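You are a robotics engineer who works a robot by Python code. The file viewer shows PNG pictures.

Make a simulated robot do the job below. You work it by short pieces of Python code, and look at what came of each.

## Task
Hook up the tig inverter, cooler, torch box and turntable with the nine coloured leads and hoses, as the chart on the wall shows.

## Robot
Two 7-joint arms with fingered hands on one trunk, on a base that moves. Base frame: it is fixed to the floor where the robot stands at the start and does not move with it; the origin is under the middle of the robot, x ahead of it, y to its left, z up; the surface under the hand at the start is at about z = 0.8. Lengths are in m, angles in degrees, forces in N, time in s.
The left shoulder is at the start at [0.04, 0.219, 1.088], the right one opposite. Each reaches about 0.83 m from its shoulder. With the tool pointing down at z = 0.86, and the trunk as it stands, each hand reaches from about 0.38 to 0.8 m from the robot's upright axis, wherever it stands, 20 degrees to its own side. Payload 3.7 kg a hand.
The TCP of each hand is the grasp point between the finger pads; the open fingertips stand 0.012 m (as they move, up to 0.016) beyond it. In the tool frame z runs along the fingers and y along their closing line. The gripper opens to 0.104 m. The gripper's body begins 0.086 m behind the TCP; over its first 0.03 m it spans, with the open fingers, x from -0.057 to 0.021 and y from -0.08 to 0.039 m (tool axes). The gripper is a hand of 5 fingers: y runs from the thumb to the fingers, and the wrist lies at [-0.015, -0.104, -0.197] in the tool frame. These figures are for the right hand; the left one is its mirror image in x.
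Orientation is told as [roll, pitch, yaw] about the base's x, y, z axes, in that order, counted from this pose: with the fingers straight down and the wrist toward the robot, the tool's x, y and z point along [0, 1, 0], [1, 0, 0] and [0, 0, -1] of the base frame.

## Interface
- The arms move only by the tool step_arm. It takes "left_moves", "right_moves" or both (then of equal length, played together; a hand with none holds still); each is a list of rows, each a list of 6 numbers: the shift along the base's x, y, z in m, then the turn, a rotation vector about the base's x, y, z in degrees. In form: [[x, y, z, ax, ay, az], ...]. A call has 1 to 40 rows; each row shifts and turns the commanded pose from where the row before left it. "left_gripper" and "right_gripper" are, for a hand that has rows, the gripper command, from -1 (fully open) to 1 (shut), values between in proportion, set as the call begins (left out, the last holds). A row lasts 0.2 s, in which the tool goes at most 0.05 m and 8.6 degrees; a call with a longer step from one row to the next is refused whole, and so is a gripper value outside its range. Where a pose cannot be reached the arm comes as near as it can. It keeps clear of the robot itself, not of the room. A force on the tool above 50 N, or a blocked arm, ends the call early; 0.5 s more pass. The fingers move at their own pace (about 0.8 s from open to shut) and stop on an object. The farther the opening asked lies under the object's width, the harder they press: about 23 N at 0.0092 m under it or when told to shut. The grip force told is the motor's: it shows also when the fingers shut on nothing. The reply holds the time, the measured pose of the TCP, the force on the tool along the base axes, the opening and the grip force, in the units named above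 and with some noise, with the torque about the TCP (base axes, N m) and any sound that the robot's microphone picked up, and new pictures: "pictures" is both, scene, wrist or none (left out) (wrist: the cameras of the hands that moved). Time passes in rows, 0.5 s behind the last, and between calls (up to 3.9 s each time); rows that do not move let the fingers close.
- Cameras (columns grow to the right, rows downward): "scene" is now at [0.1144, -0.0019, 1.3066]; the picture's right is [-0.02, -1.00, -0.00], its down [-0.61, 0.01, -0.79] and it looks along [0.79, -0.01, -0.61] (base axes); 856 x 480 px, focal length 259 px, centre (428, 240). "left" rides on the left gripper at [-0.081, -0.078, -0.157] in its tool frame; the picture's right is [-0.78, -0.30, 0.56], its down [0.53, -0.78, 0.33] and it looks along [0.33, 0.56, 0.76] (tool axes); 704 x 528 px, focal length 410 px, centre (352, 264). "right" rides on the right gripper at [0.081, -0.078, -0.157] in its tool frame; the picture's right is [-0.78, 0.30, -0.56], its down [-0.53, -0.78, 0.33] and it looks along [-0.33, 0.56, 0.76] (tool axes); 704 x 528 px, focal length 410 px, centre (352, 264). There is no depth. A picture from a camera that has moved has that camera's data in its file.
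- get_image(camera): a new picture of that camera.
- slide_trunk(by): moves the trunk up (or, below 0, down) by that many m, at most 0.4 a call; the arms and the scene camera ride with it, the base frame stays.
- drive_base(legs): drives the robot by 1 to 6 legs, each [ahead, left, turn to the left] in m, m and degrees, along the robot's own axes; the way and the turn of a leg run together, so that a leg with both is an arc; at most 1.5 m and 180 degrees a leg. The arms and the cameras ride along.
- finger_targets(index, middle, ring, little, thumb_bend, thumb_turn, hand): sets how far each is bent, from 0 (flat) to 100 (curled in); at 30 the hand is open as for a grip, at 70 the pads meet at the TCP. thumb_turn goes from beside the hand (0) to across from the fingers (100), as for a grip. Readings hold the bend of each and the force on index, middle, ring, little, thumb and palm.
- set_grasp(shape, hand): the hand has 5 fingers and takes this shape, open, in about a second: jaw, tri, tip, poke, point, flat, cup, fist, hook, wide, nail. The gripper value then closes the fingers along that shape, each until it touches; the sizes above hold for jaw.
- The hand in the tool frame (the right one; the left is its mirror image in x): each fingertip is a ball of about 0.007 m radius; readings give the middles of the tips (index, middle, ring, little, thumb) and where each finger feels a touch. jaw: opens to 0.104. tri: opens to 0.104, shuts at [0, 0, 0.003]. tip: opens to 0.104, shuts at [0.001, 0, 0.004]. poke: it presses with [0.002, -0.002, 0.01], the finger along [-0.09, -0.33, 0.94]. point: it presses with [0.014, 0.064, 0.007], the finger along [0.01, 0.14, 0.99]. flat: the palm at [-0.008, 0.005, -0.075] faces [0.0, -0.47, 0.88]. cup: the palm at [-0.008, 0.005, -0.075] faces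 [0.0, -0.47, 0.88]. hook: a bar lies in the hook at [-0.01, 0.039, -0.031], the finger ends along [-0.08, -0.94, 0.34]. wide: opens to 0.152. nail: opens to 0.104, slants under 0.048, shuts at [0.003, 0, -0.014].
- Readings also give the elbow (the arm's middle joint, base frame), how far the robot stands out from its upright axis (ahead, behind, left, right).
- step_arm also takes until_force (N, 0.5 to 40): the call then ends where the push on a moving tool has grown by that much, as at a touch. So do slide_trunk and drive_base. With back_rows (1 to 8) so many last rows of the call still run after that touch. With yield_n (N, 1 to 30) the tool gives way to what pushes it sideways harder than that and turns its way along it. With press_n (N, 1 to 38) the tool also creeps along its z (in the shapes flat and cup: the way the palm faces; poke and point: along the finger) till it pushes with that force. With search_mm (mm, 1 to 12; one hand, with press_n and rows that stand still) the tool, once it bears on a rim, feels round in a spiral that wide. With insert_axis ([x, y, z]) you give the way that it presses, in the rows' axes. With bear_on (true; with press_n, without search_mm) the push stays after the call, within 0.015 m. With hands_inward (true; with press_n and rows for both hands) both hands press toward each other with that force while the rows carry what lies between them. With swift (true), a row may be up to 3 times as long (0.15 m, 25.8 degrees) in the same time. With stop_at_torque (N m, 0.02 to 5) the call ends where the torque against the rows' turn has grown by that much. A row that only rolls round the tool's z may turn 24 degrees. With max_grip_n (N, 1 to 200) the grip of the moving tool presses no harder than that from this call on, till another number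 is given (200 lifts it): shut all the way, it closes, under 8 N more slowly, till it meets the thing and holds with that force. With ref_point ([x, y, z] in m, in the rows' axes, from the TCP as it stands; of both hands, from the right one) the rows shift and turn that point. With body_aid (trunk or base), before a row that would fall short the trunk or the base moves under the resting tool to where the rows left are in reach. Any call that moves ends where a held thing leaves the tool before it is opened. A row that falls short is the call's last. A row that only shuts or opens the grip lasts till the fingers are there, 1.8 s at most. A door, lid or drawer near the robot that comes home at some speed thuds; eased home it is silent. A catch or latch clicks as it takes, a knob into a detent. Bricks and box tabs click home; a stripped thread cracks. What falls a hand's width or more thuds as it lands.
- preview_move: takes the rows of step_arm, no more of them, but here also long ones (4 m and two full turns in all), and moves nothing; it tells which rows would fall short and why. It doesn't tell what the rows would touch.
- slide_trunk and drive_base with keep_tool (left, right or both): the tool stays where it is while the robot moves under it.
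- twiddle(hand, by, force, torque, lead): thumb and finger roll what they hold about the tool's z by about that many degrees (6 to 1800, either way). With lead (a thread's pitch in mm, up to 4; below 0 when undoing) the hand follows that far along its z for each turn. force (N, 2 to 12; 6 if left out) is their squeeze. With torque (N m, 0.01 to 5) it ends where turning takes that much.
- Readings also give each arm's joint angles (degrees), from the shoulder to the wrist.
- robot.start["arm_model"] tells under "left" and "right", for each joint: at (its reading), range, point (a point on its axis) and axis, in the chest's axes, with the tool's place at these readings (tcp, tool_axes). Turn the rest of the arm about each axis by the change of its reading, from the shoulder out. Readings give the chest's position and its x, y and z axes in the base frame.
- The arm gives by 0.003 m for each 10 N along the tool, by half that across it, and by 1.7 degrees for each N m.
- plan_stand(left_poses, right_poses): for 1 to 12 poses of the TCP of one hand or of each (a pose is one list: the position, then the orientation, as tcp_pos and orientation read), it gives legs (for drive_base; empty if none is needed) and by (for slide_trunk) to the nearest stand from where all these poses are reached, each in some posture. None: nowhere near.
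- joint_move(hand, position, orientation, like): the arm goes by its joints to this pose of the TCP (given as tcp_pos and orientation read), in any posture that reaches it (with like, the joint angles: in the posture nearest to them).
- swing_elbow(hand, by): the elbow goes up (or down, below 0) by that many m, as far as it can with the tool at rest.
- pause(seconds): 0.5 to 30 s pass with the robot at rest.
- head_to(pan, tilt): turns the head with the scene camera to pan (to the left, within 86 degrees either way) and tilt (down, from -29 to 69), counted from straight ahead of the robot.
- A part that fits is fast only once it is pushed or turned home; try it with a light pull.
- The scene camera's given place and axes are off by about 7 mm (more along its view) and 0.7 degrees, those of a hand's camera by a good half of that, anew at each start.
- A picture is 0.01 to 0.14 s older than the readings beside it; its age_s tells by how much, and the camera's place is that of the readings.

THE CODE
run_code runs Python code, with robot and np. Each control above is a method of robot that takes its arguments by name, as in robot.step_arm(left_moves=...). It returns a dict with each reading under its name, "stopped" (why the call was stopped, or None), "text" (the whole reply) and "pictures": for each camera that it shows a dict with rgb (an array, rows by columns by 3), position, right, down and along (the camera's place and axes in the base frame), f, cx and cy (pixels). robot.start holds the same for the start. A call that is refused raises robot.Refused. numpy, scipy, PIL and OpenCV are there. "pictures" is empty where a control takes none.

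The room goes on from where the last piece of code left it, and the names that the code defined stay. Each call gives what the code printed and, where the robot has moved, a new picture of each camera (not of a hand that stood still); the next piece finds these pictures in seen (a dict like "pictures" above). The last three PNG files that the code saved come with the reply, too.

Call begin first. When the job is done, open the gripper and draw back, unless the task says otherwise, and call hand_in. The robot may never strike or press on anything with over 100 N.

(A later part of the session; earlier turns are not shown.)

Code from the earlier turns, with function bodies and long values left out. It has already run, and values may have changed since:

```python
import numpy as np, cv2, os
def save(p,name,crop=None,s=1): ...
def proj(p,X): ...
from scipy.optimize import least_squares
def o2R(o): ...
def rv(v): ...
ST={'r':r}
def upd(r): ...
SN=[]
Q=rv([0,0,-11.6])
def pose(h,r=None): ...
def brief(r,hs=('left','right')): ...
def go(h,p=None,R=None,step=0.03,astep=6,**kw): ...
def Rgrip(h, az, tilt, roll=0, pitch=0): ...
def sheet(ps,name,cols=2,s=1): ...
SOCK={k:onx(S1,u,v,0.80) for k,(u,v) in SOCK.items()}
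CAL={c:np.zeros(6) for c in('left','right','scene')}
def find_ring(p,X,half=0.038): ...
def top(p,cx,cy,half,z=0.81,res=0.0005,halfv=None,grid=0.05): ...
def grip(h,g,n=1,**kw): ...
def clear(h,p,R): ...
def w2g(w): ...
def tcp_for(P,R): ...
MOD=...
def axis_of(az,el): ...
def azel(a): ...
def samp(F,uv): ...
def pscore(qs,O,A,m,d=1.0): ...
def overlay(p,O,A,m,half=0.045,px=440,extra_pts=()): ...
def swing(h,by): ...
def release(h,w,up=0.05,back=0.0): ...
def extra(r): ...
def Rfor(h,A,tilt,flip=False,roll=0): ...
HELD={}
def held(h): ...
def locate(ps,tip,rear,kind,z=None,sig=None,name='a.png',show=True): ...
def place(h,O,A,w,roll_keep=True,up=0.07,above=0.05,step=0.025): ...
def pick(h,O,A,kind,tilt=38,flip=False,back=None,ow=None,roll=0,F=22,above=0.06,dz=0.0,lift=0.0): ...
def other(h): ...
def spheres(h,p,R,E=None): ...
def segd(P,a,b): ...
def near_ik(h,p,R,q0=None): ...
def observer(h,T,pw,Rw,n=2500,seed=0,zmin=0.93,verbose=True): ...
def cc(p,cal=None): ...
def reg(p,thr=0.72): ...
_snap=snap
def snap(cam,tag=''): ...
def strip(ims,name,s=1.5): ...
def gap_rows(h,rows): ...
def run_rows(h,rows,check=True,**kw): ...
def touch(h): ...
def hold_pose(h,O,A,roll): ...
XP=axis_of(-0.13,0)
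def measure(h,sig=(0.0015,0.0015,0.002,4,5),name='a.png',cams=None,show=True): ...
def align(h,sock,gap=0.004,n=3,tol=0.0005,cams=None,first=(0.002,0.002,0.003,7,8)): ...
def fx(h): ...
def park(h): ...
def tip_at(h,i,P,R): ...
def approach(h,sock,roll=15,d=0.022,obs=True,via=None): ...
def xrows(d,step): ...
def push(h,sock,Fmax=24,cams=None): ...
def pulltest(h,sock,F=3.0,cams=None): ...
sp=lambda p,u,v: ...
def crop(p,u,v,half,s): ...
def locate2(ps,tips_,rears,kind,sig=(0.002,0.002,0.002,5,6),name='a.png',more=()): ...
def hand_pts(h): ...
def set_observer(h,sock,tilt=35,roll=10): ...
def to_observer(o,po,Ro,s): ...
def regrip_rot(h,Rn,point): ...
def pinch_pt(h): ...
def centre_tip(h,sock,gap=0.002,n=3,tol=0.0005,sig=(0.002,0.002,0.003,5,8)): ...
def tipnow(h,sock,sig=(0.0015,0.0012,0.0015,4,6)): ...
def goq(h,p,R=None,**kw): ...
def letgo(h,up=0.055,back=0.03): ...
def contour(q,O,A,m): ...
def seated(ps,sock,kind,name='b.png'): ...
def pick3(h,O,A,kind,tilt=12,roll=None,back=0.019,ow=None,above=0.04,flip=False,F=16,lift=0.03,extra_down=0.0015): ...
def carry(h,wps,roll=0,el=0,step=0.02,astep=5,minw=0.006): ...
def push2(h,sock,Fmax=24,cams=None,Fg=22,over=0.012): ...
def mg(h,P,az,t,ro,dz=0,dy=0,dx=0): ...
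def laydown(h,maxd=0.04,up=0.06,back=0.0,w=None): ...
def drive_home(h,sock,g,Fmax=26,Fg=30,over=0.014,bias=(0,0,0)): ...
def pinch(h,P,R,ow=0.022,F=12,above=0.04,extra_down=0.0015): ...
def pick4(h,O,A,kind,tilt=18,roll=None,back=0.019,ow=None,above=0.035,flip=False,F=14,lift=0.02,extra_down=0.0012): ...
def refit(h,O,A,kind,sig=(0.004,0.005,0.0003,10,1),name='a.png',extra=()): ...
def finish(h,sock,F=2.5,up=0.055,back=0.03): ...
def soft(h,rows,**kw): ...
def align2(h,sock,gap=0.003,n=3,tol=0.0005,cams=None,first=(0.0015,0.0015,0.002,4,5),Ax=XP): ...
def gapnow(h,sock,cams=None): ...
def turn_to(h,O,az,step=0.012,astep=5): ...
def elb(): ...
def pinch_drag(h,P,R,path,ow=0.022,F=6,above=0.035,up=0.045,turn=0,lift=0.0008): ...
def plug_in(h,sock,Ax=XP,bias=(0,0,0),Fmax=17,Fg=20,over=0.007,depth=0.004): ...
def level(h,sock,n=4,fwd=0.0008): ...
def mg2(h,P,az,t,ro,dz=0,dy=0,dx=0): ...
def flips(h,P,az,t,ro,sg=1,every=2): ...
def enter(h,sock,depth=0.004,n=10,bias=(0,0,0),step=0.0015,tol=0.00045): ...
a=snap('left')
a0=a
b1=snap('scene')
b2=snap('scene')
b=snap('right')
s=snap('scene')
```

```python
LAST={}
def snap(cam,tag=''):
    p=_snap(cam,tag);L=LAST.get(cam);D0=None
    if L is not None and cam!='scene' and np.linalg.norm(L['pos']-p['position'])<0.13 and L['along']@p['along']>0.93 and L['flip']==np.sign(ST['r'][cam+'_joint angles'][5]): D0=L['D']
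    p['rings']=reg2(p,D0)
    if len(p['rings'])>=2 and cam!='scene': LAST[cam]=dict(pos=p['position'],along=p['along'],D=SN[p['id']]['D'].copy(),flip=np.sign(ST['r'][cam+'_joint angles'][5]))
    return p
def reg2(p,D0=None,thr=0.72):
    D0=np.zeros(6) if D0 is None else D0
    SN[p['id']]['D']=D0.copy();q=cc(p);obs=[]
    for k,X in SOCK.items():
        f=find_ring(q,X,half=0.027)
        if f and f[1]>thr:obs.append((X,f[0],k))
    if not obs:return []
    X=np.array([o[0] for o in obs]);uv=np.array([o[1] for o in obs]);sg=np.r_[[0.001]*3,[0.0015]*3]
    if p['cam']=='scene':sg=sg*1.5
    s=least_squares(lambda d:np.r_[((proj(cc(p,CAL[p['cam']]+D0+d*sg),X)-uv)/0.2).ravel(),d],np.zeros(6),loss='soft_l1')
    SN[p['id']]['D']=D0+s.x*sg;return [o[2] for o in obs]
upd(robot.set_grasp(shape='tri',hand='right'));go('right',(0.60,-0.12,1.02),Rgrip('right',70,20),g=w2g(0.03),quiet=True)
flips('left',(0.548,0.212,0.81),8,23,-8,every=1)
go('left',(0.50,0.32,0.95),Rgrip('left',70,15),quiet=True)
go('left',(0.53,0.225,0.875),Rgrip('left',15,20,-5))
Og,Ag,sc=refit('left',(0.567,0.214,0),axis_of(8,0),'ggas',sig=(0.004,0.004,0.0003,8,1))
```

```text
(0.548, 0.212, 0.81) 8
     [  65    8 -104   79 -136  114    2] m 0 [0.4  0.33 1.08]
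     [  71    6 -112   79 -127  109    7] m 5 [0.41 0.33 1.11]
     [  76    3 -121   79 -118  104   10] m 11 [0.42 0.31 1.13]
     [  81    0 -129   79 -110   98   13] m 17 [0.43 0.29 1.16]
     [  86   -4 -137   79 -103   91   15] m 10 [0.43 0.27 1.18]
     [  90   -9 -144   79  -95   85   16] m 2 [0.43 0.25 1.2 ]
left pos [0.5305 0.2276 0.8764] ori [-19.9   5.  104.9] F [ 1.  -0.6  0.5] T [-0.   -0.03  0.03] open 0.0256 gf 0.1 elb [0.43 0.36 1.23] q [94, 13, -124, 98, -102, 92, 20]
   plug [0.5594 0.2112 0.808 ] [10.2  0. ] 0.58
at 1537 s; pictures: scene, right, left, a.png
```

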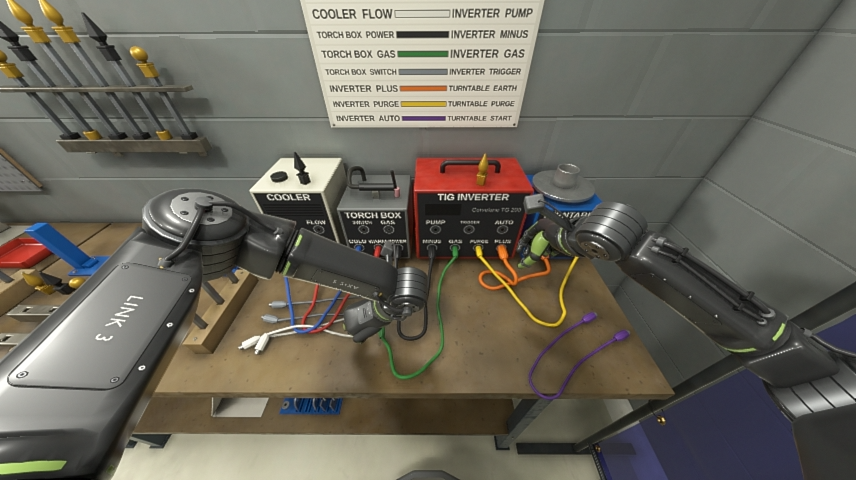

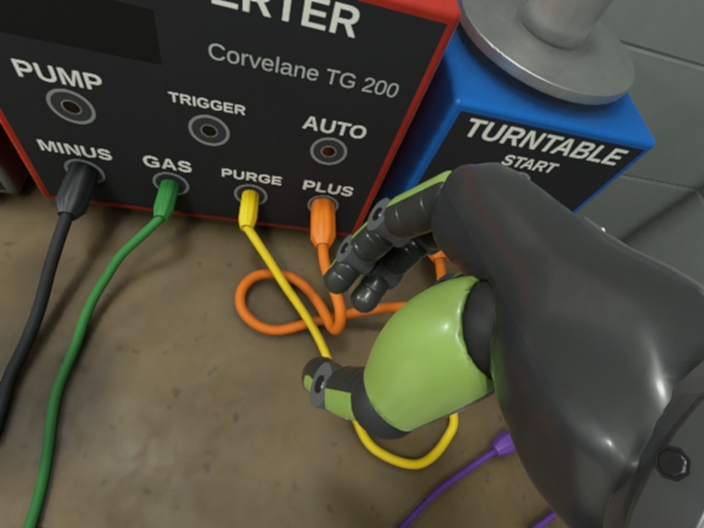

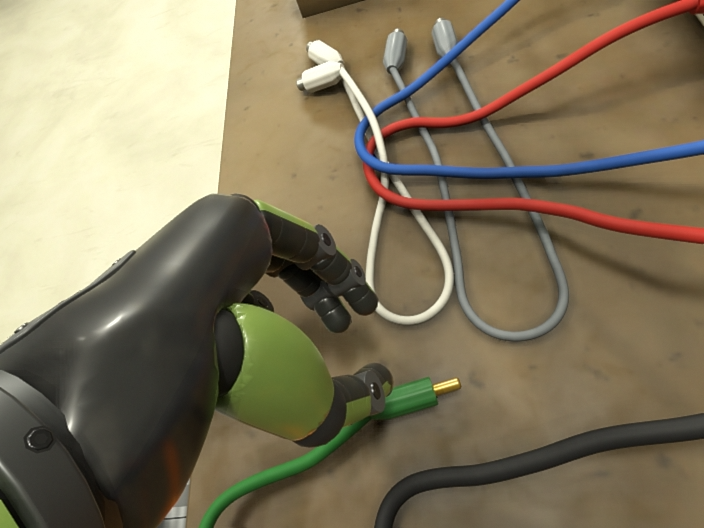

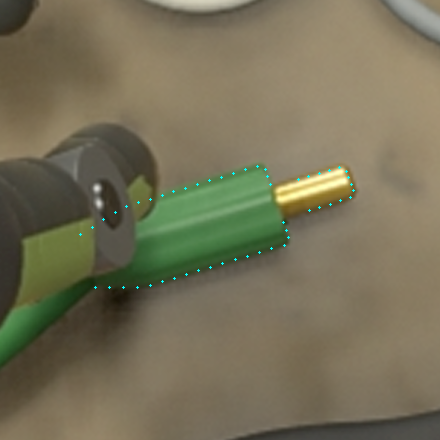

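```python
pick4('left',Og,Ag,'ggas',tilt=23,back=0.0185,F=13,lift=0.03)
carry('left',[(0.62,0.21,0.90,3),(0.70,0.207,0.935,0,2)],roll=14,step=0.015)
po=np.array([0.700,0.005,0.975]);Ro=o2R([-25,-58,76])
go('right',po+[-0.06,-0.06,0.05],Ro,quiet=True);go('right',po,Ro,quiet=True)
for d in (0.07,0.05,0.036):
    go('left',*hold_pose('left',SOCK['TGAS']-d*XP,axis_of(0,2),14),step=0.012,quiet=True)
    O,A=tipnow('left','TGAS',sig=(0.002,0.002,0.003,6,8));print([(p['rings'],(SN[p['id']]['D']*1000).round(1)) for p in HELD['left']['ps']])
touch('left');print(HELD['left']['O'],HELD['left']['A']);print(clear('left',*hold_pose('left',SOCK['TGAS'],XP,14))[:3])
```

```text
roll -8 down [0.9 0.  4.3] touched True  half [ 0.4 -0.9  4.1] Fz 2.6 open 0.0185
   shut [ 0.4 -1.4  4. ] F [ 0.6 -0.2  2.6]   t=1545 open 10.4 I(4N)[-8, 8, 7] M(5N)[8, 7, 2] T(9N)[0, -8, 3]
   t=1546 open 10.3 I(3N)[-7, 6, 6] M(5N)[7, 6, 3] T(8N)[1, -9, 4]
   t=1547 open 10.3 I(3N)[-6, 6, 6] M(5N)[7, 7, 3] T(8N)[0, -8, 4]
  at [0.62 0.21 0.9 ] 3 F [-1.5  0.3 -0.5]   t=1549 open 11.0 I(2N)[-8, 7, 6] M(6N)[7, 7, 3] T(8N)[0, -9, 3]
  at [0.7   0.207 0.935] 0 F [ 0.7 -0.1  0.1]   t=1551 open 11.4 I(2N)[-7, 6, 6] M(6N)[8, 7, 3] T(8N)[0, -8, 1]
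   sock-tip mm [53.4 -1.   5. ] [ 1.7 -5.5] 0.523
[(['SWITCH', 'TGAS'], array([-0.1, -2.7,  0.4,  0.4, -0.1, -0.2])), (['SWITCH', 'TGAS', 'PUMP', 'TRIG'], array([-0.4,  0.7, -1.4, -0.9, -0.9, -0.7]))]
   sock-tip mm [35.2 -0.2 -0.7] [-0.   2.2] 0.53
[(['SWITCH', 'TGAS'], array([-0.6, -1.6,  0.3, -0.3, -0.5, -0.8])), (['TGAS', 'PUMP', 'TRIG'], array([-0.4,  0.7, -1.4, -1. , -0.9, -0.8]))]
   sock-tip mm [20.6  0.7 -0.3] [-0.  2.] 0.539
[(['FLOW', 'SWITCH', 'TGAS'], array([ 1. , -1.8, -0. ,  0.7,  0.1,  0.6])), (['TGAS', 'PUMP', 'TRIG'], array([-0.5,  0.7, -1.5, -1.2, -0.8, -0.9]))]
   t=1559 open 9.9 I(3N)[-8, 6, 6] M(6N)[8, 7, 3] T(8N)[0, -8, 4]
[-0.0145  0.0029  0.0173] [-0.8658  0.0621  0.4965]
[(np.float64(0.0194), 'index', 'torchbox'), (np.float64(0.0273), 'thenar', 'torchbox'), (np.float64(0.0332), 'palm', 'torchbox')]
at 1559 s; pictures: scene, right, left, a.png
```

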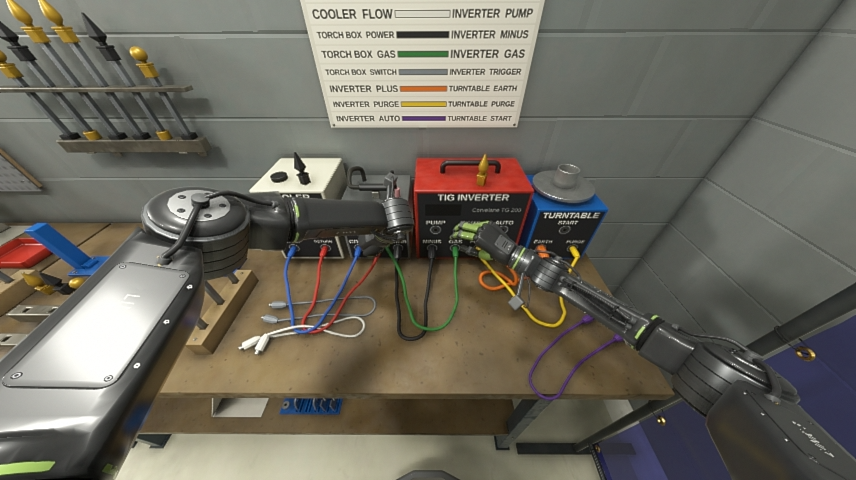

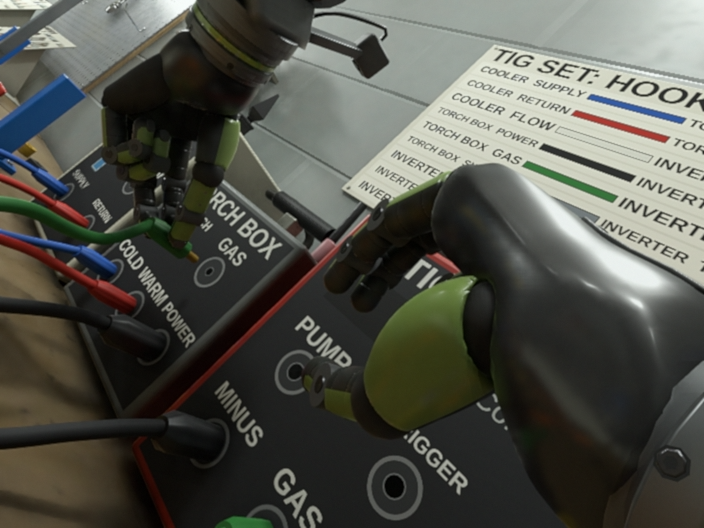

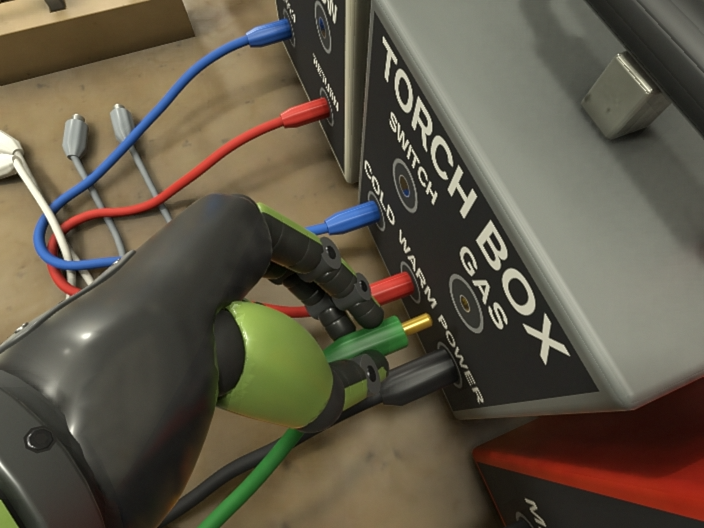

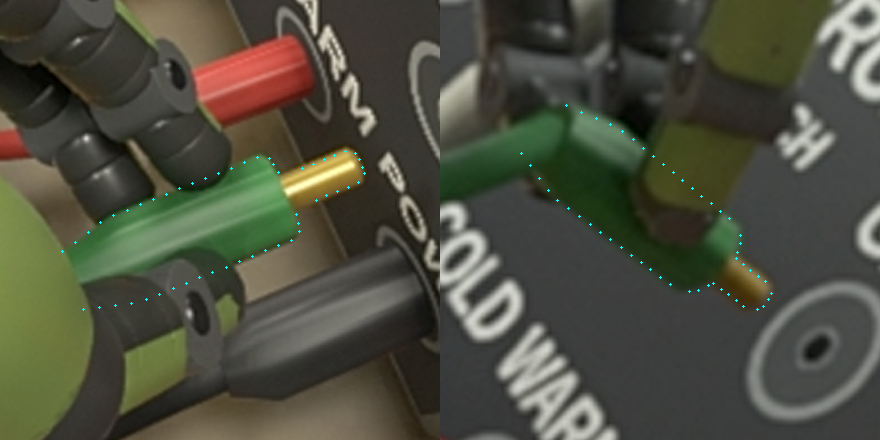

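```python
def enter(h,sock,depth=0.004,n=12,bias=(0,0,0),step=0.0015,tol=0.00045):
    Lp=MOD[HELD[h]['kind']]['Lp'];S=SOCK[sock]+np.array(bias);hits=0
    for i in range(n):
        O,A,s=measure(h,sig=(0.001,0.001,0.0012,2.5,2.5));e=S-(O+Lp*A);F=Q.T@ST['r'][h+'_ft_force']
        print('   tip',(e*1000).round(1),np.round(azel(A),1),'F',F.round(1),s,[len(p['rings']) for p in HELD[h]['ps']])
        lat=np.hypot(e[1],e[2])
        if e[0]<-0.0017 and lat<0.0016:
            for j in range(3):
                g=level(h,sock,n=0)
                if g<Lp-depth:return True
                O,A=held(h);d=SOCK[sock]-(O-0.018*A);d[0]=0;d=d*0.6+0.0016*XP
                r=run_rows(h,[list(d)+[0,0,0],[0]*6],check=False,quiet=True)
                if (Q.T@r[h+'_ft_force'])[0]<-5:break
            return level(h,sock,n=0)<Lp-depth*0.8
        if F[0]<-2.3:
            hits+=1
            run_rows(h,[[-0.003,0,0,0,0,0],[0]*6],check=False,quiet=True)
            if hits>=3:return False
            continue
        if lat>tol*2: d=np.array([max(e[0]-0.0012,-0.0015),e[1]*0.85,e[2]*0.85])
        elif lat>tol: d=np.array([max(e[0]-0.0005,0.0003),e[1]*0.8,e[2]*0.8])
        else: d=np.array([min(max(e[0],0)+step,0.003),e[1]*0.5,e[2]*0.5])
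        run_rows(h,[list(d)+[0,0,0],[0]*6],check=False,quiet=True)
    return False
ok=plug_in('left','TGAS',Ax=axis_of(0,1),bias=(0,0,0.0002))
```

```text
tip err mm [16.6  0.7 -0.3] az,el [-0.1  2. ] score 0.541
   tip err mm [-0.1 -0.1  0.5] az,el [-0.   1.8] score 0.516
   tip [ 3.8 -0.   0.7] [-0.   1.8] F [ 0.3 -0.  -0.2] 0.519 [3, 3]
   tip [ 0.2 -0.9  0.2] [0.1 1.7] F [-0.4  0.9  0.2] 0.504 [2, 3]
   tip [ 1.5 -0.5 -0.5] [0.3 2. ] F [-0.7  0.6  0.9] 0.516 [2, 3]
   tip [ 0.7  0.2 -1.2] [-0.3  3.5] F [ 0.5 -0.1 -0.2] 0.512 [2, 2]
   tip [1.5 0.2 0.4] [-0.5  3.7] F [ 0.8 -0.3 -0.7] 0.504 [2, 3]
   tip [-1.1 -0.1  0.2] [0.8 3.2] F [-0.3 -0.6 -0.7] 0.453 [2, 2]
   tip [-2.2 -0.5  2.6] [1.3 0.4] F [-0.8  0.3  0.3] 0.43 [2, 2]
   tip [-1.2  0.1  0.3] [ 1.4 -0. ] F [-0.6  1.4 -0.8] 0.455 [2, 2]
   tip [-1.5 -0.2  0.4] [ 1.1 -0.3] F [-0.9  0.4  0.6] 0.44 [2, 2]
   tip [-2.6 -0.1  0.2] [ 1.2 -1.3] F [-0.6 -0.3 -1.3] 0.441 [2, 2]
   gap [12.1 -0.2  0.1] [ 1.1 -1.6] grip off [ 0.   0.2 -0.4] F [-0.6 -0.3 -1.3] 0.435
   gap [10.5  0.1  0.7] [ 1.6 -2.3] grip off [ 0.   0.6 -0. ] F [-2.2 -0.1 -1.3] 0.436
   t=1566 open 10.6 I(3N)[-8, 6, 6] M(6N)[8, 7, 4] T(9N)[1, -8, 2]
    [(np.float64(0.033), 'index', 'torchbox')]
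   +4.5 F [-4.5 -0.3  0.2]   t=1567 open 8.7 I(7N)[-8, 7, 6] M(11N)[8, 8, 3] T(16N)[0, -7, 3]
   +7.5 F [-5.8  1.  -0.2]   t=1568 open 8.7 I(7N)[-7, 5, 6] M(13N)[7, 8, 3] T(19N)[1, -6, 2]
   +10.5 F [-9.   0.7  0.2]   t=1568 open 8.7 I(7N)[-7, 6, 6] M(14N)[8, 8, 3] T(19N)[1, -8, 3]
  >> heard: snap
   +13.5 F [-10.3   2.2   0.3]   t=1569 open 8.7 I(8N)[-7, 5, 6] M(14N)[7, 8, 3] T(19N)[1, -6, 3]
   face gap mm [ 0.1 -0.3  0.3] [-0.1 -3.4] score 0.404
   snap True
   pull [ 3.6 -0.5  0.4]
   TGAS seated: gap mm [ 0.1 -0.7 -0.1] [1. 0.] 0.588
at 1576 s; pictures: scene, left, a.png, b.png
```

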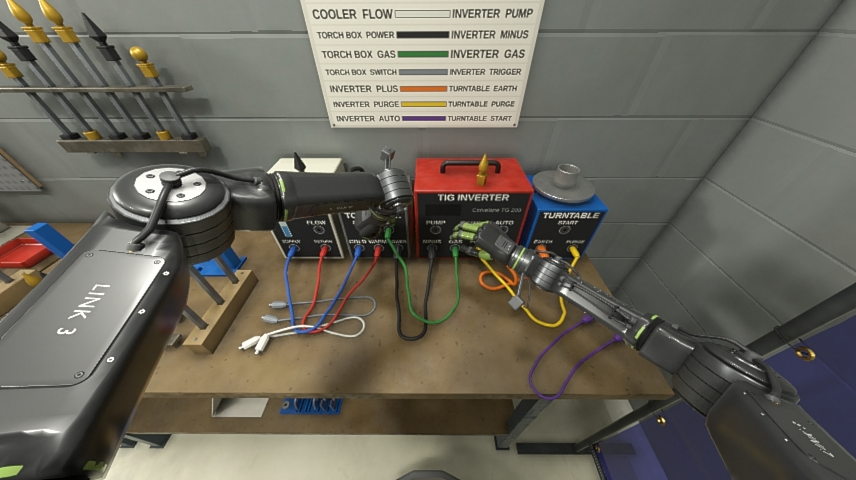

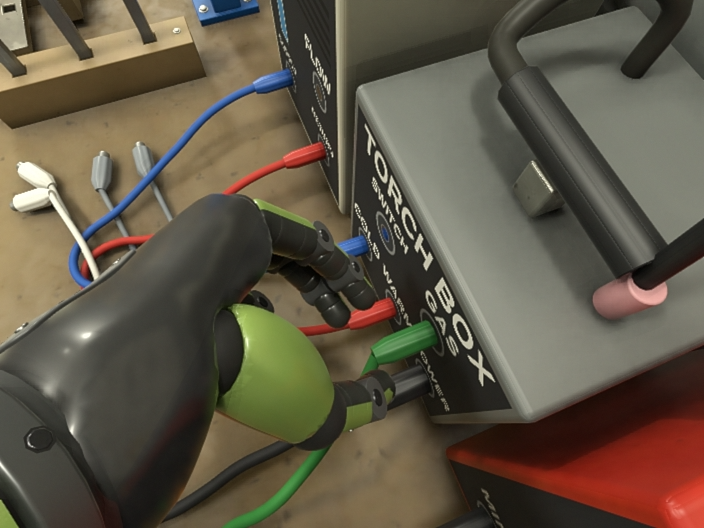

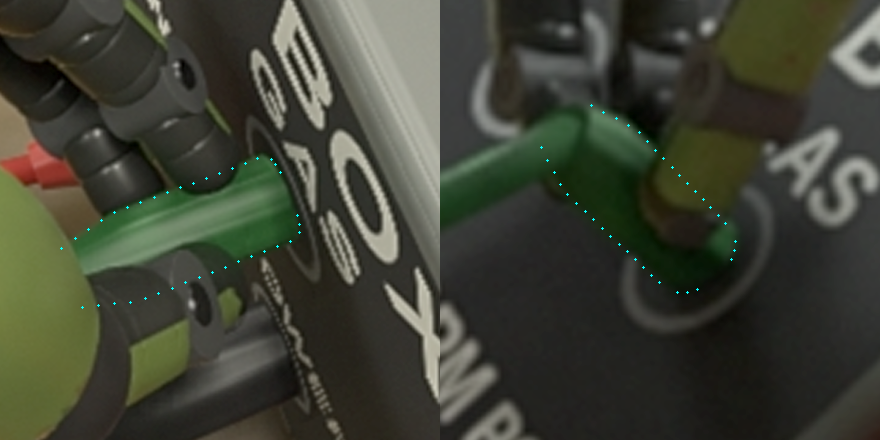

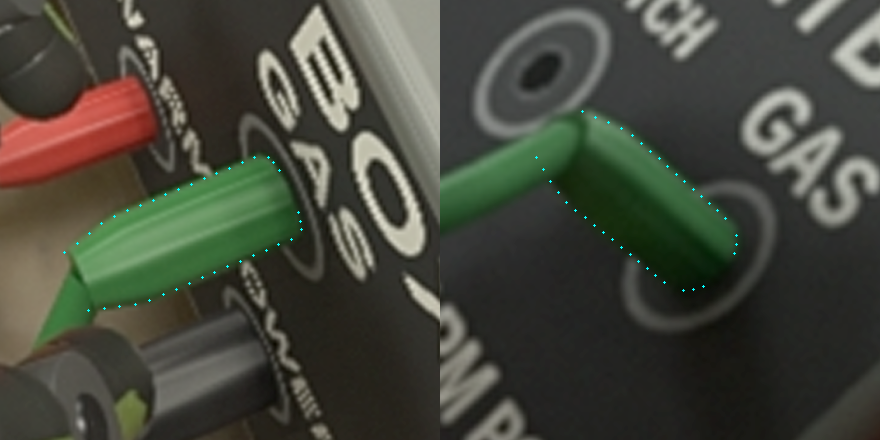

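```python
go('left',(0.62,0.26,1.02),Rgrip('left',30,22,-10),quiet=True);go('left',(0.52,0.40,1.06),Rgrip('left',85,12),quiet=True);go('left',(0.44,0.50,1.10),Rgrip('left',130,12))
go('right',(0.62,-0.05,1.03),quiet=True)
upd(robot.set_grasp(shape='tip',hand='right'))
go('right',(0.52,0.08,1.0),Rgrip('right',130,0),g=w2g(0.02),quiet=True)
go('right',(0.56,0.245,0.885),Rgrip('right',178,0))
b=snap('right');save(top(b,0.55,0.33,0.13,z=0.803,res=0.0003,halfv=0.08),'a.png')
```

```text
left pos [0.4409 0.499  1.0998] ori [ -11.9    0.  -140.2] F [-0.1  0.2 -0.4] T [-0.01 -0.03 -0.01] open 0.0303 gf 0.0 elb [0.27 0.58 1.3 ] q [123, 61, -126, 81, -48, 116, 64]
right pos [0.561 0.244 0.885] ori [ 0.3 -0.2 88. ] F [0.  0.3 0. ] T [0.04 0.01 0.02] open 0.0206 gf 0.1 elb [ 0.43 -0.11  1.16] q [79, 0, -100, 63, 106, -43, -35]
at 1592 s; pictures: scene, right, left, a.png
```

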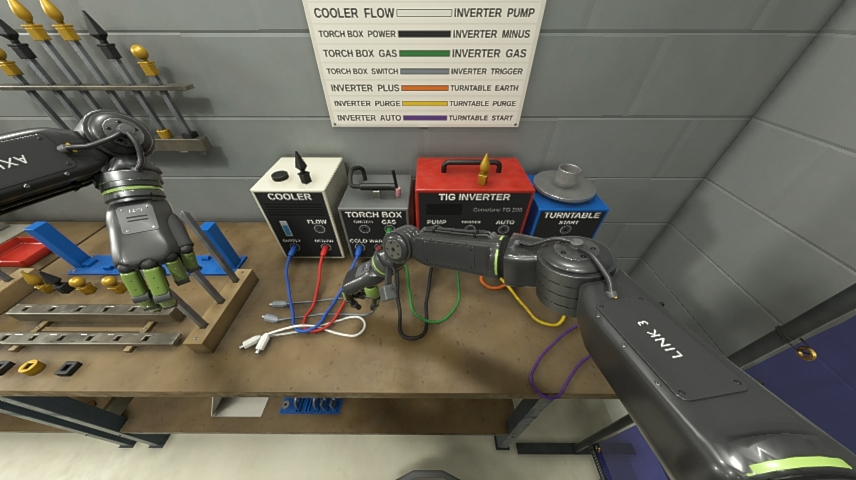

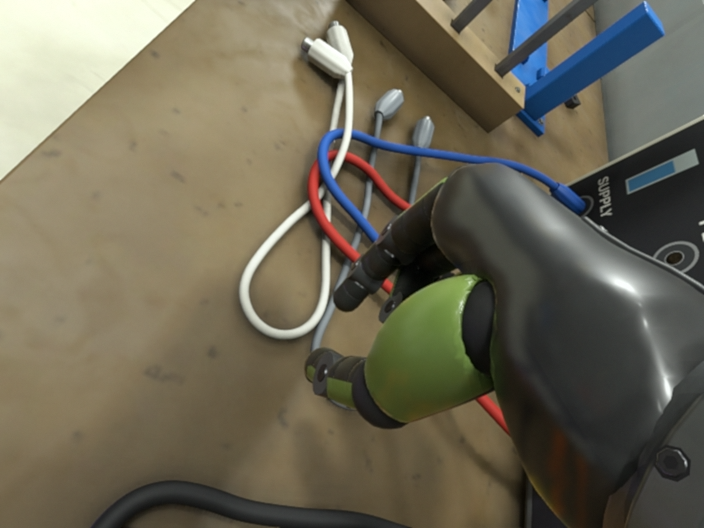

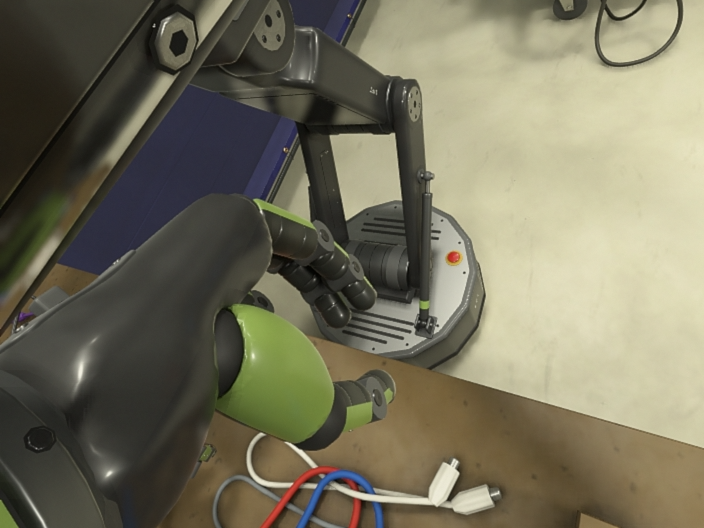

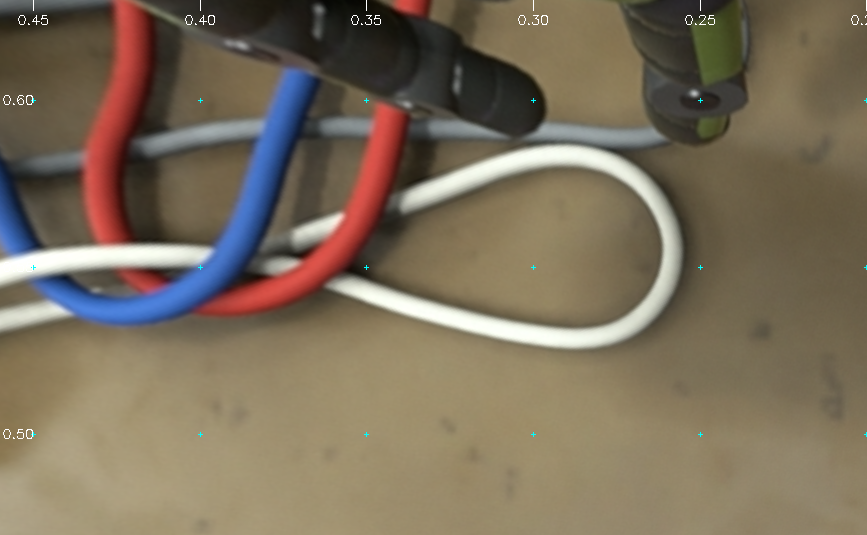

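```python
def clamp(h,P,R,ow=0.02,F=8,above=0.035,extra=0.001):
    T=tcp_for([P[0],P[1],0.8075],R)
    goq(h,T+[0,0,above],R,g=w2g(ow),quiet=True);go(h,T+[0,0,0.015],R,step=0.02,quiet=True)
    upd(robot.pause(seconds=0.5));f=np.array(ST['r'][h+'_fingertips']);e=T+[0,0,0.015]-R[:,1]*(f[0,1]+f[4,1])/2-pose(h)[0];e[2]=0
    if np.linalg.norm(e)>0.0015:run_rows(h,[list(e)+[0,0,0]],check=False,quiet=True)
    d=pose(h)[0][2]-T[2]+0.002;n=int(d/0.003)+1
    r=run_rows(h,[[0,0,-d/n,0,0,0]]*n,until_force=2.5,check=False,quiet=True)
    if extra and r['stopped']:r=soft(h,[[0,0,-extra,0,0,0],[0]*6])
    print('   down',((pose(h)[0]-T)*1000).round(1),(Q.T@r[h+'_ft_force']).round(1),end='')
    r=soft(h,[[0]*6]*5,g=1.0,max_grip_n=F);print((Q.T@r[h+'_ft_force']).round(1),end='');touch(h)
def drag(h,d,turn=0,F=4,step=0.005):
    d=np.array(list(d)+[0]*(3-len(d)),float);n=int(np.linalg.norm(d)/step)+1
    r=run_rows(h,[list(d/n)+[0,0,turn/n]]*n,until_force=F,quiet=True);print('   at',pose(h)[0].round(3),'F',(Q.T@r[h+'_ft_force']).round(1),r['stopped'] and r['stopped'][:70],end='');touch(h);return r
clamp('right',(0.552,0.2585),Rgrip('right',178,0))
drag('right',(-0.03,-0.04,0.001),turn=-12)
b=snap('right');save(top(b,0.53,0.36,0.2,z=0.803,res=0.0004,halfv=0.1),'a.png')
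```

```text
down [-0.4  2.5  1.6] [-0.7 -0.4  3.3][0.1 1.4 5. ]   t=1599 open 0.0 
   at [0.522 0.22  0.815] F [1.1 1.  2.4] None   t=1602 open 0.0
at 1602 s; pictures: scene, right, a.png
```

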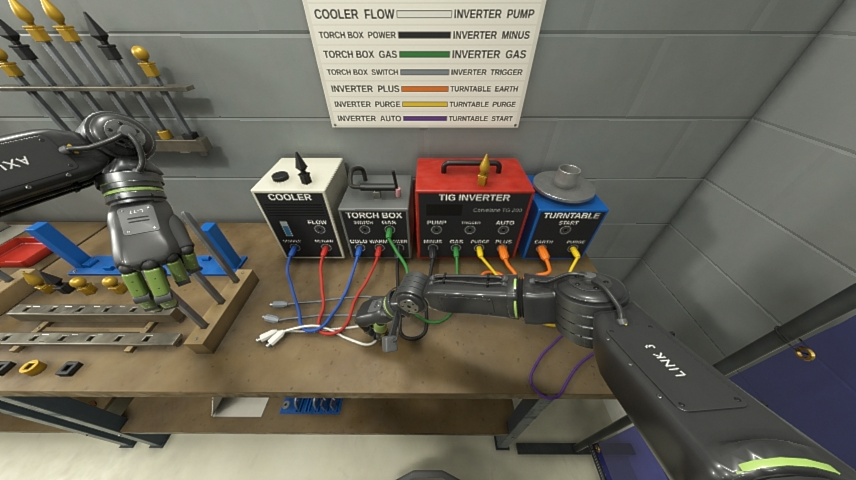

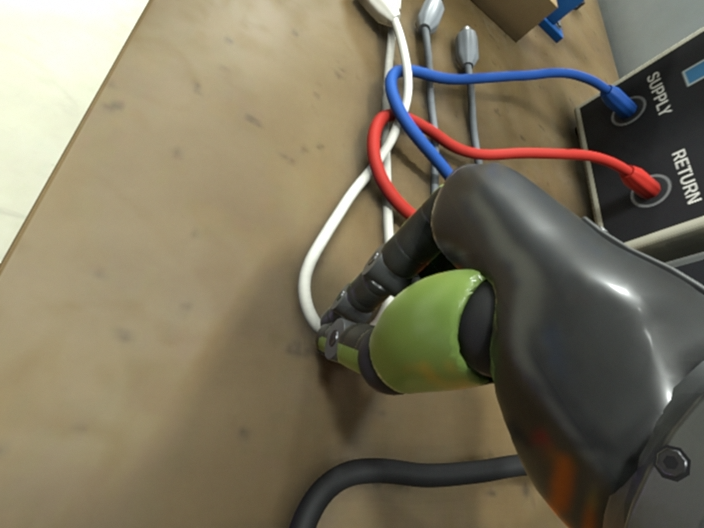

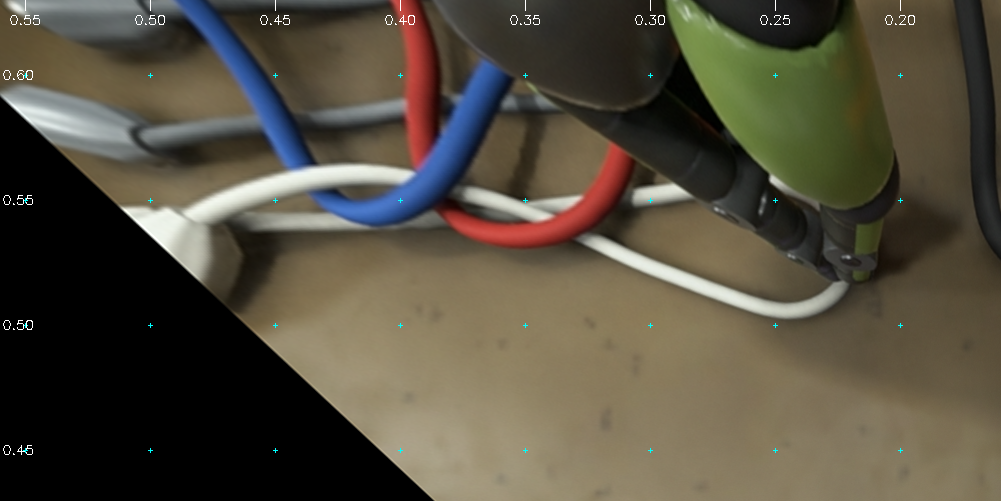

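```python
ss=[]
for d,t in (((-0.055,-0.05,0.0005),-10),((-0.012,-0.06,0),0),((0,-0.06,0),0)):
    r=drag('right',d,turn=t,F=4);ss.append(snap('scene'))
    if r['stopped']:break
sheet([top(x,0.54,0.3,0.25,z=0.805,res=0.0006,halfv=0.12) for x in ss],'a.png',1)
```

```text
at [0.467 0.171 0.814] F [1.6 2.2 2.6] None   t=1605 open 0.0 
   at [0.455 0.112 0.813] F [0.9 2.5 3.6] None   t=1608 open 0.0 
   at [0.453 0.052 0.814] F [0.2 1.7 4.2] None   t=1611 open 0.0
at 1611 s; pictures: scene, right, a.png
```

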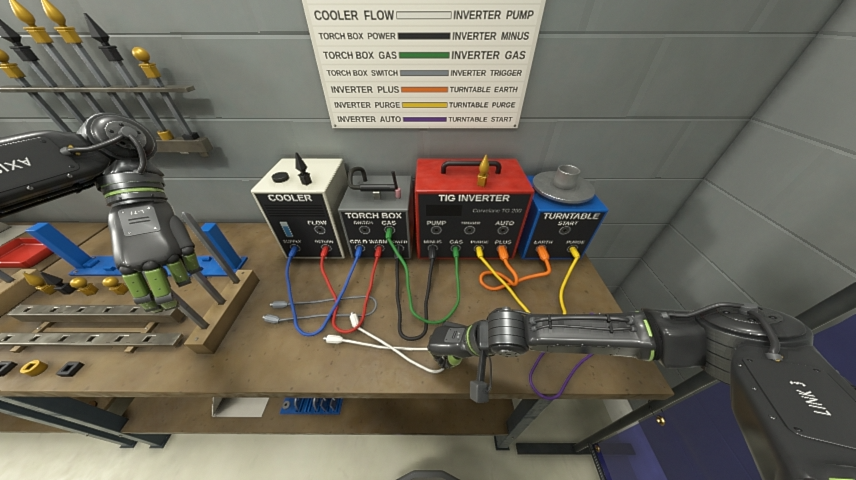

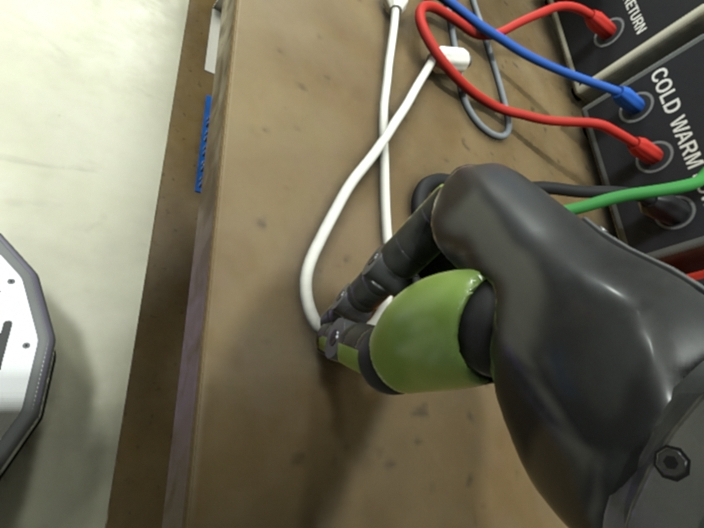

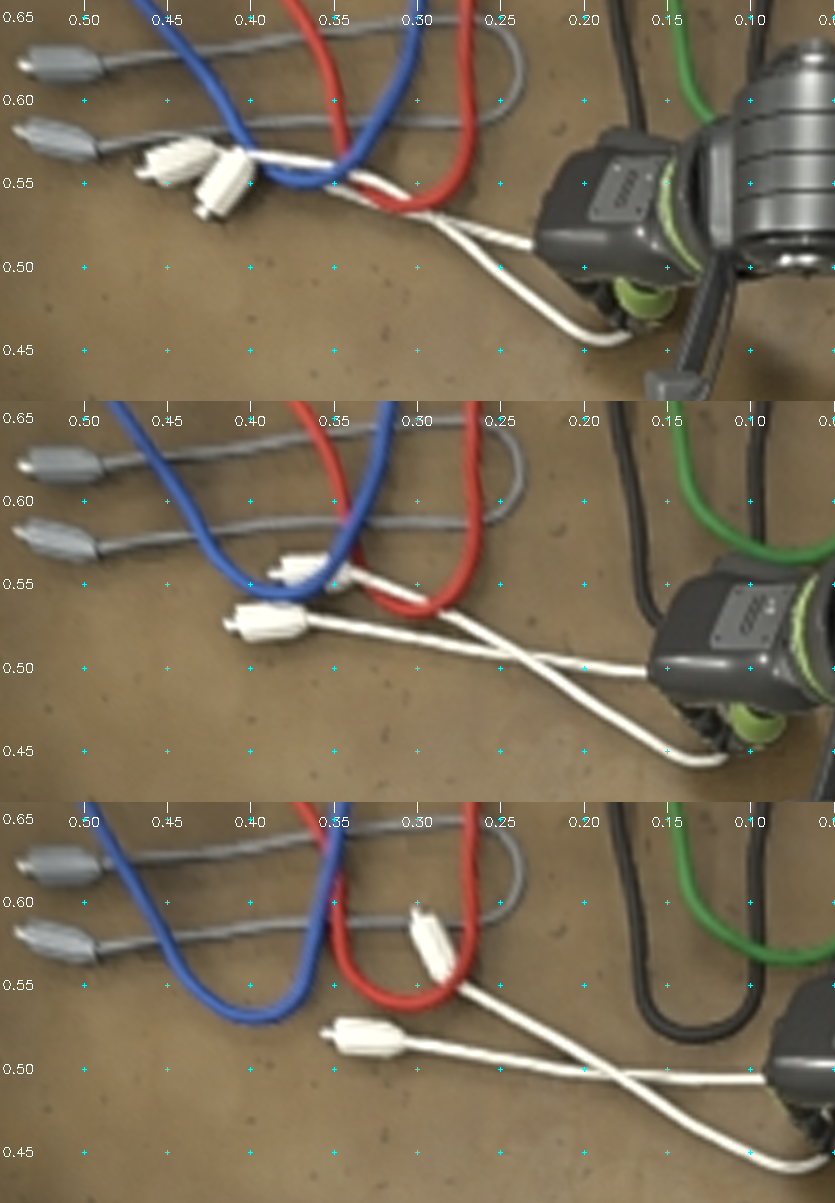

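```python
ss=[]
for d,t in (((-0.005,-0.04,0.0007),0),((-0.003,-0.035,0.0),0)):
    r=drag('right',d,turn=t,F=4);ss.append(snap('scene'))
    if r['stopped']:break
sheet([top(x,0.53,0.22,0.25,z=0.805,res=0.0006,halfv=0.13) for x in ss],'a.png',1)
```

```text
at [0.45  0.011 0.814] F [0.4 1.9 3. ] None   t=1613 open 0.0 
   at [ 0.447 -0.023  0.815] F [-0.1  1.6  3.2] None   t=1615 open 0.0
at 1615 s; pictures: scene, right, a.png
```

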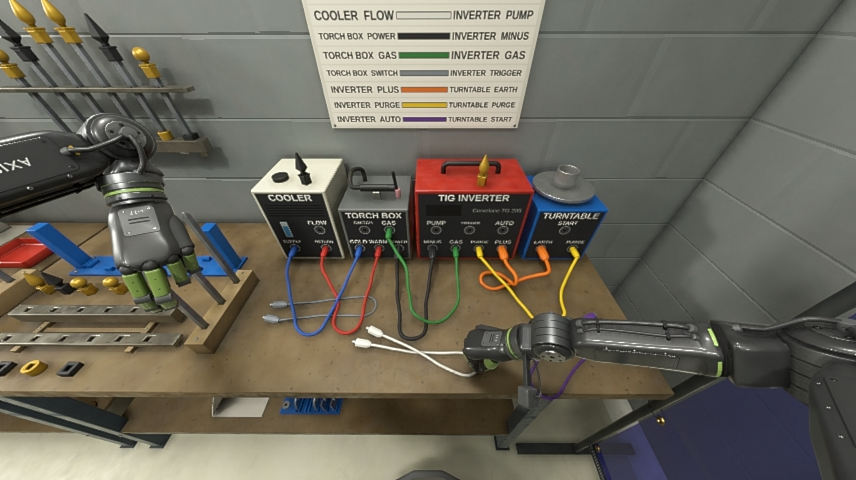

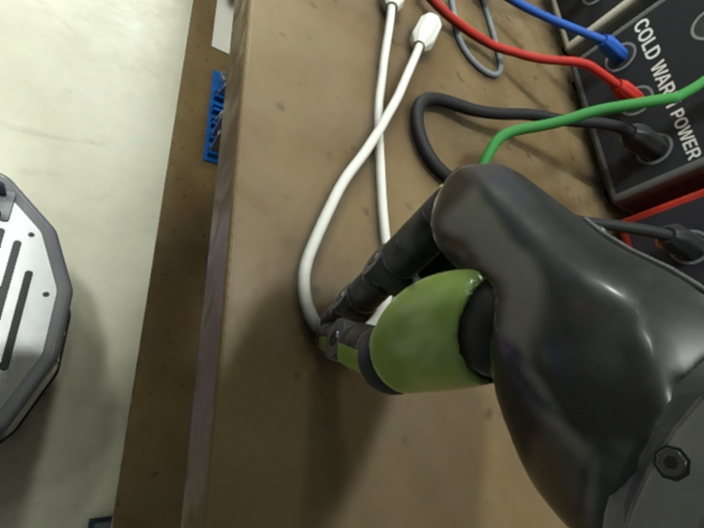

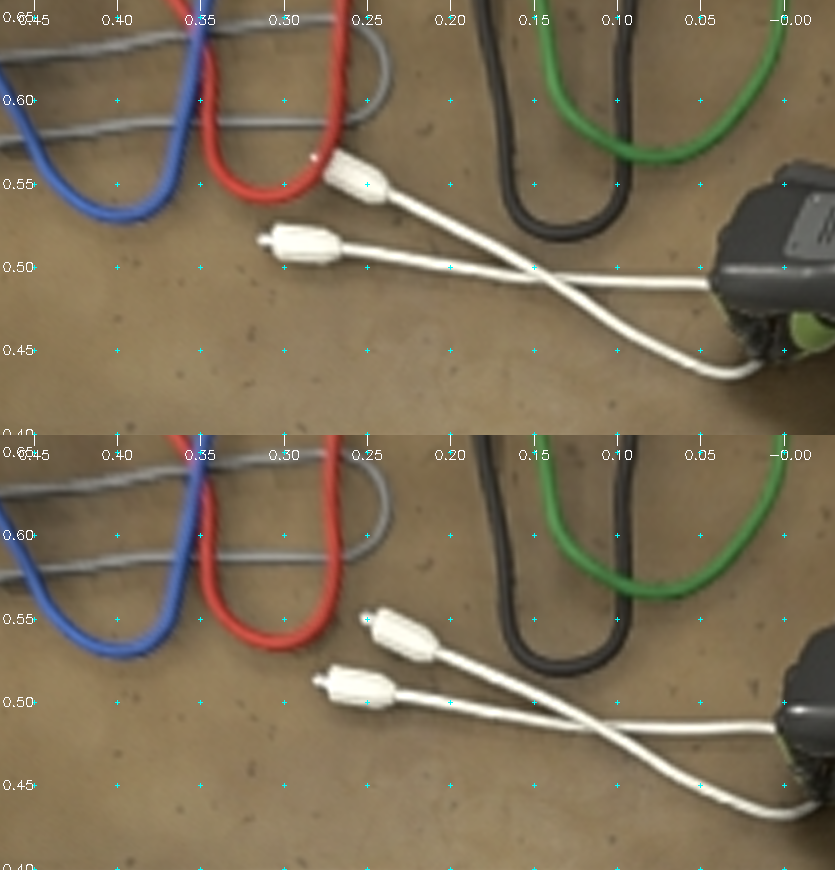

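```python
soft('right',[[0]*6]*3,g=w2g(0.024));p,R=pose('right');goq('right',p+[0,0,0.07],R,step=0.015,quiet=True)
go('right',(0.54,-0.12,1.02),Rgrip('right',90,15),quiet=True);upd(robot.set_grasp(shape='tri',hand='right'));grip('right',w2g(0.03),quiet=True)
go('left',(0.47,0.35,1.0),Rgrip('left',100,15),g=w2g(0.025),quiet=True)
go('left',(0.525,0.20,0.875),Rgrip('left',70,16))
Ow,Aw,sc=refit('left',(0.549,0.246,0),axis_of(67,0),'sig',sig=(0.004,0.004,0.0003,8,1))
a=snap('left');save(top(a,0.53,0.25,0.06,z=0.8095,res=0.00015,halfv=0.05),'b.png')
```

```text
left pos [0.5249 0.2001 0.8729] ori [-16.   -0.2 159.6] F [0.7 0.4 0. ] T [-0.01 -0.   -0.03] open 0.0257 gf 0.0 elb [0.43 0.3  1.2 ] q [88, 1, -123, 60, -65, 99, 38]
   plug [0.5445 0.2387 0.8095] [64.4 -0.1] 0.605
at 1629 s; pictures: scene, right, left, a.png, b.png
```

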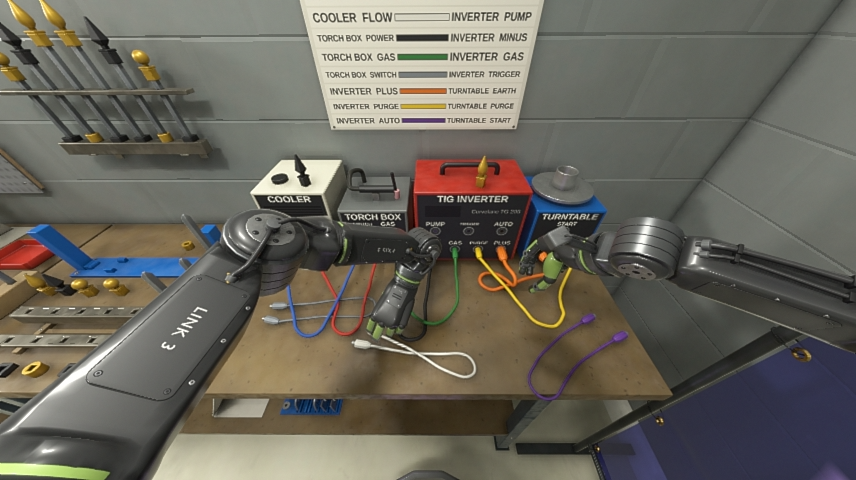

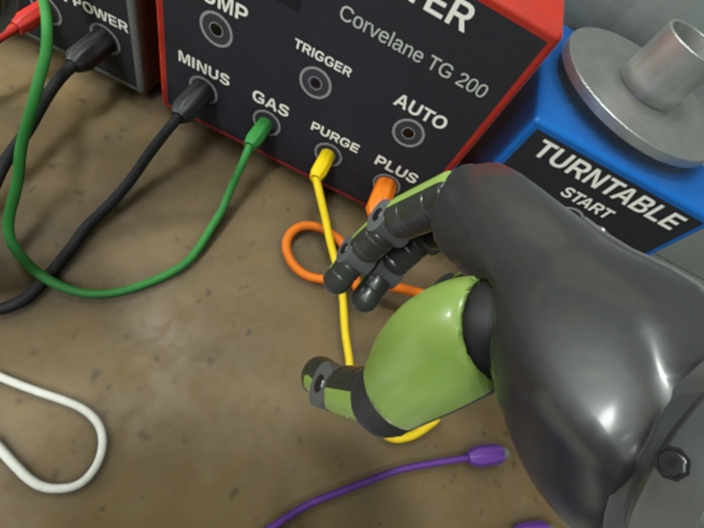

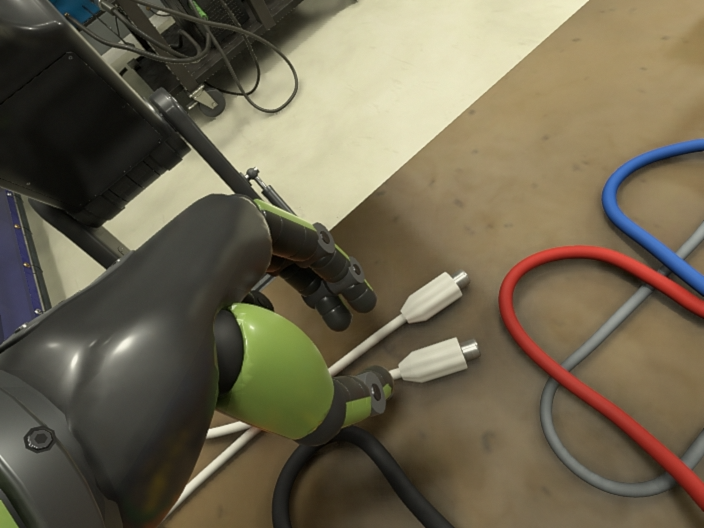

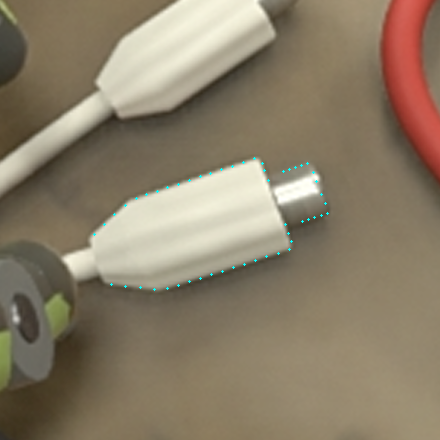

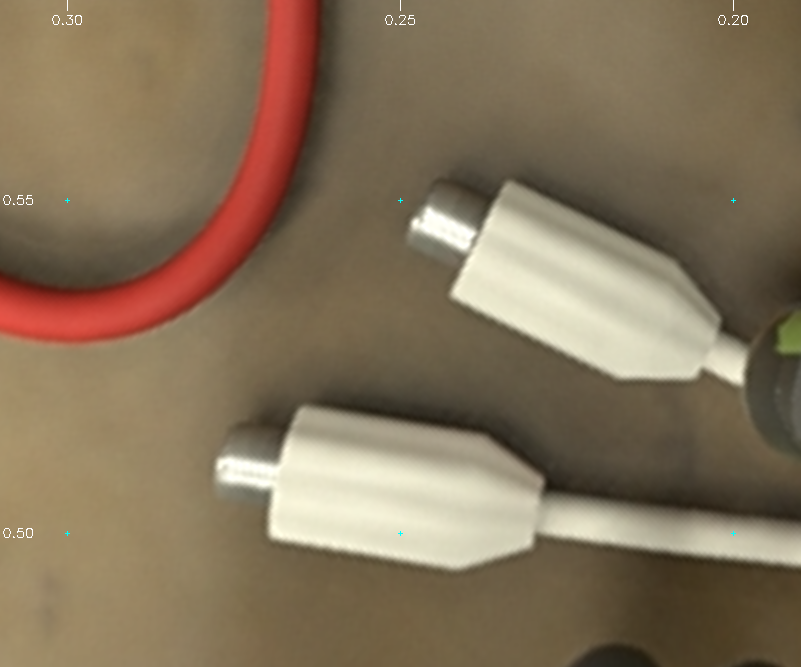

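```python
MOD['sig'].update(rp=0.0058,rb=0.0097);MOD['sig_in']=dict(MOD['sig'],nopin=1)
pick4('left',Ow+[0.0008,-0.0004,0],Aw,'sig',tilt=23,back=0.0175,ow=0.024,F=14,lift=0.04)
carry('left',[(0.55,0.28,0.90,55),(0.62,0.36,0.93,25),(0.70,0.41,0.935,3,2)],roll=8,step=0.015);brief(ST['r'],['left'])
s=snap('scene');save(top(s,0.58,0.2,0.3,z=0.805,res=0.0007,halfv=0.2),'b.png')
R=Rgrip('left',0,28,-10);po,Ro=observer('right',SOCK['FLOW']-0.02*XP,SOCK['FLOW']-0.04*XP,R,zmin=0.975)
```

```text
roll -7 down [-0.7  0.3  3.7] touched True  half [-0.9  0.1  3.7] Fz 3.9 open 0.0212
   shut [-0.8 -0.5  2.5] F [0.6 0.  2.4]   t=1636 open 12.4 I(7N)[-8, 7, 6] M(7N)[10, 8, 4] T(14N)[0, -10, 3]
   t=1638 open 12.2 I(4N)[-8, 8, 7] M(5N)[10, 8, 3] T(9N)[0, -10, 4]
   t=1638 open 12.2 I(4N)[-7, 8, 7] M(5N)[9, 9, 2] T(9N)[0, -10, 4]
  at [0.55 0.28 0.9 ] 55 F [ 0.1 -0.3 -0.1]   t=1640 open 11.0 I(4N)[-7, 8, 7] M(5N)[8, 8, 2] T(9N)[0, -10, 4]
  at [0.62 0.36 0.93] 25 F [-0.2  0.2 -1.3]   t=1642 open 10.9 I(4N)[-6, 8, 7] M(5N)[7, 8, 3] T(9N)[0, -10, 4]
  at [0.7   0.41  0.935] 3 F [ 0.6 -0.5  0.1]   t=1644 open 10.9 I(4N)[-7, 7, 6] M(5N)[8, 8, 3] T(9N)[0, -10, 4]
left pos [0.6805 0.411  0.9379] ori [-25.1   8.4  93. ] F [ 0.6 -0.5  0.1] T [0. 0. 0.] open 0.0109 gf 9.0 elb [0.38 0.49 1.25] q [99, 38, -123, 85, -117, 75, -21]
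observer [0.7006 0.0484 1.0244] [-26. -53.  80.] dist 0.54 angle 65 gap 0.22 margin 44
at 1644 s; pictures: scene, left, b.png
```

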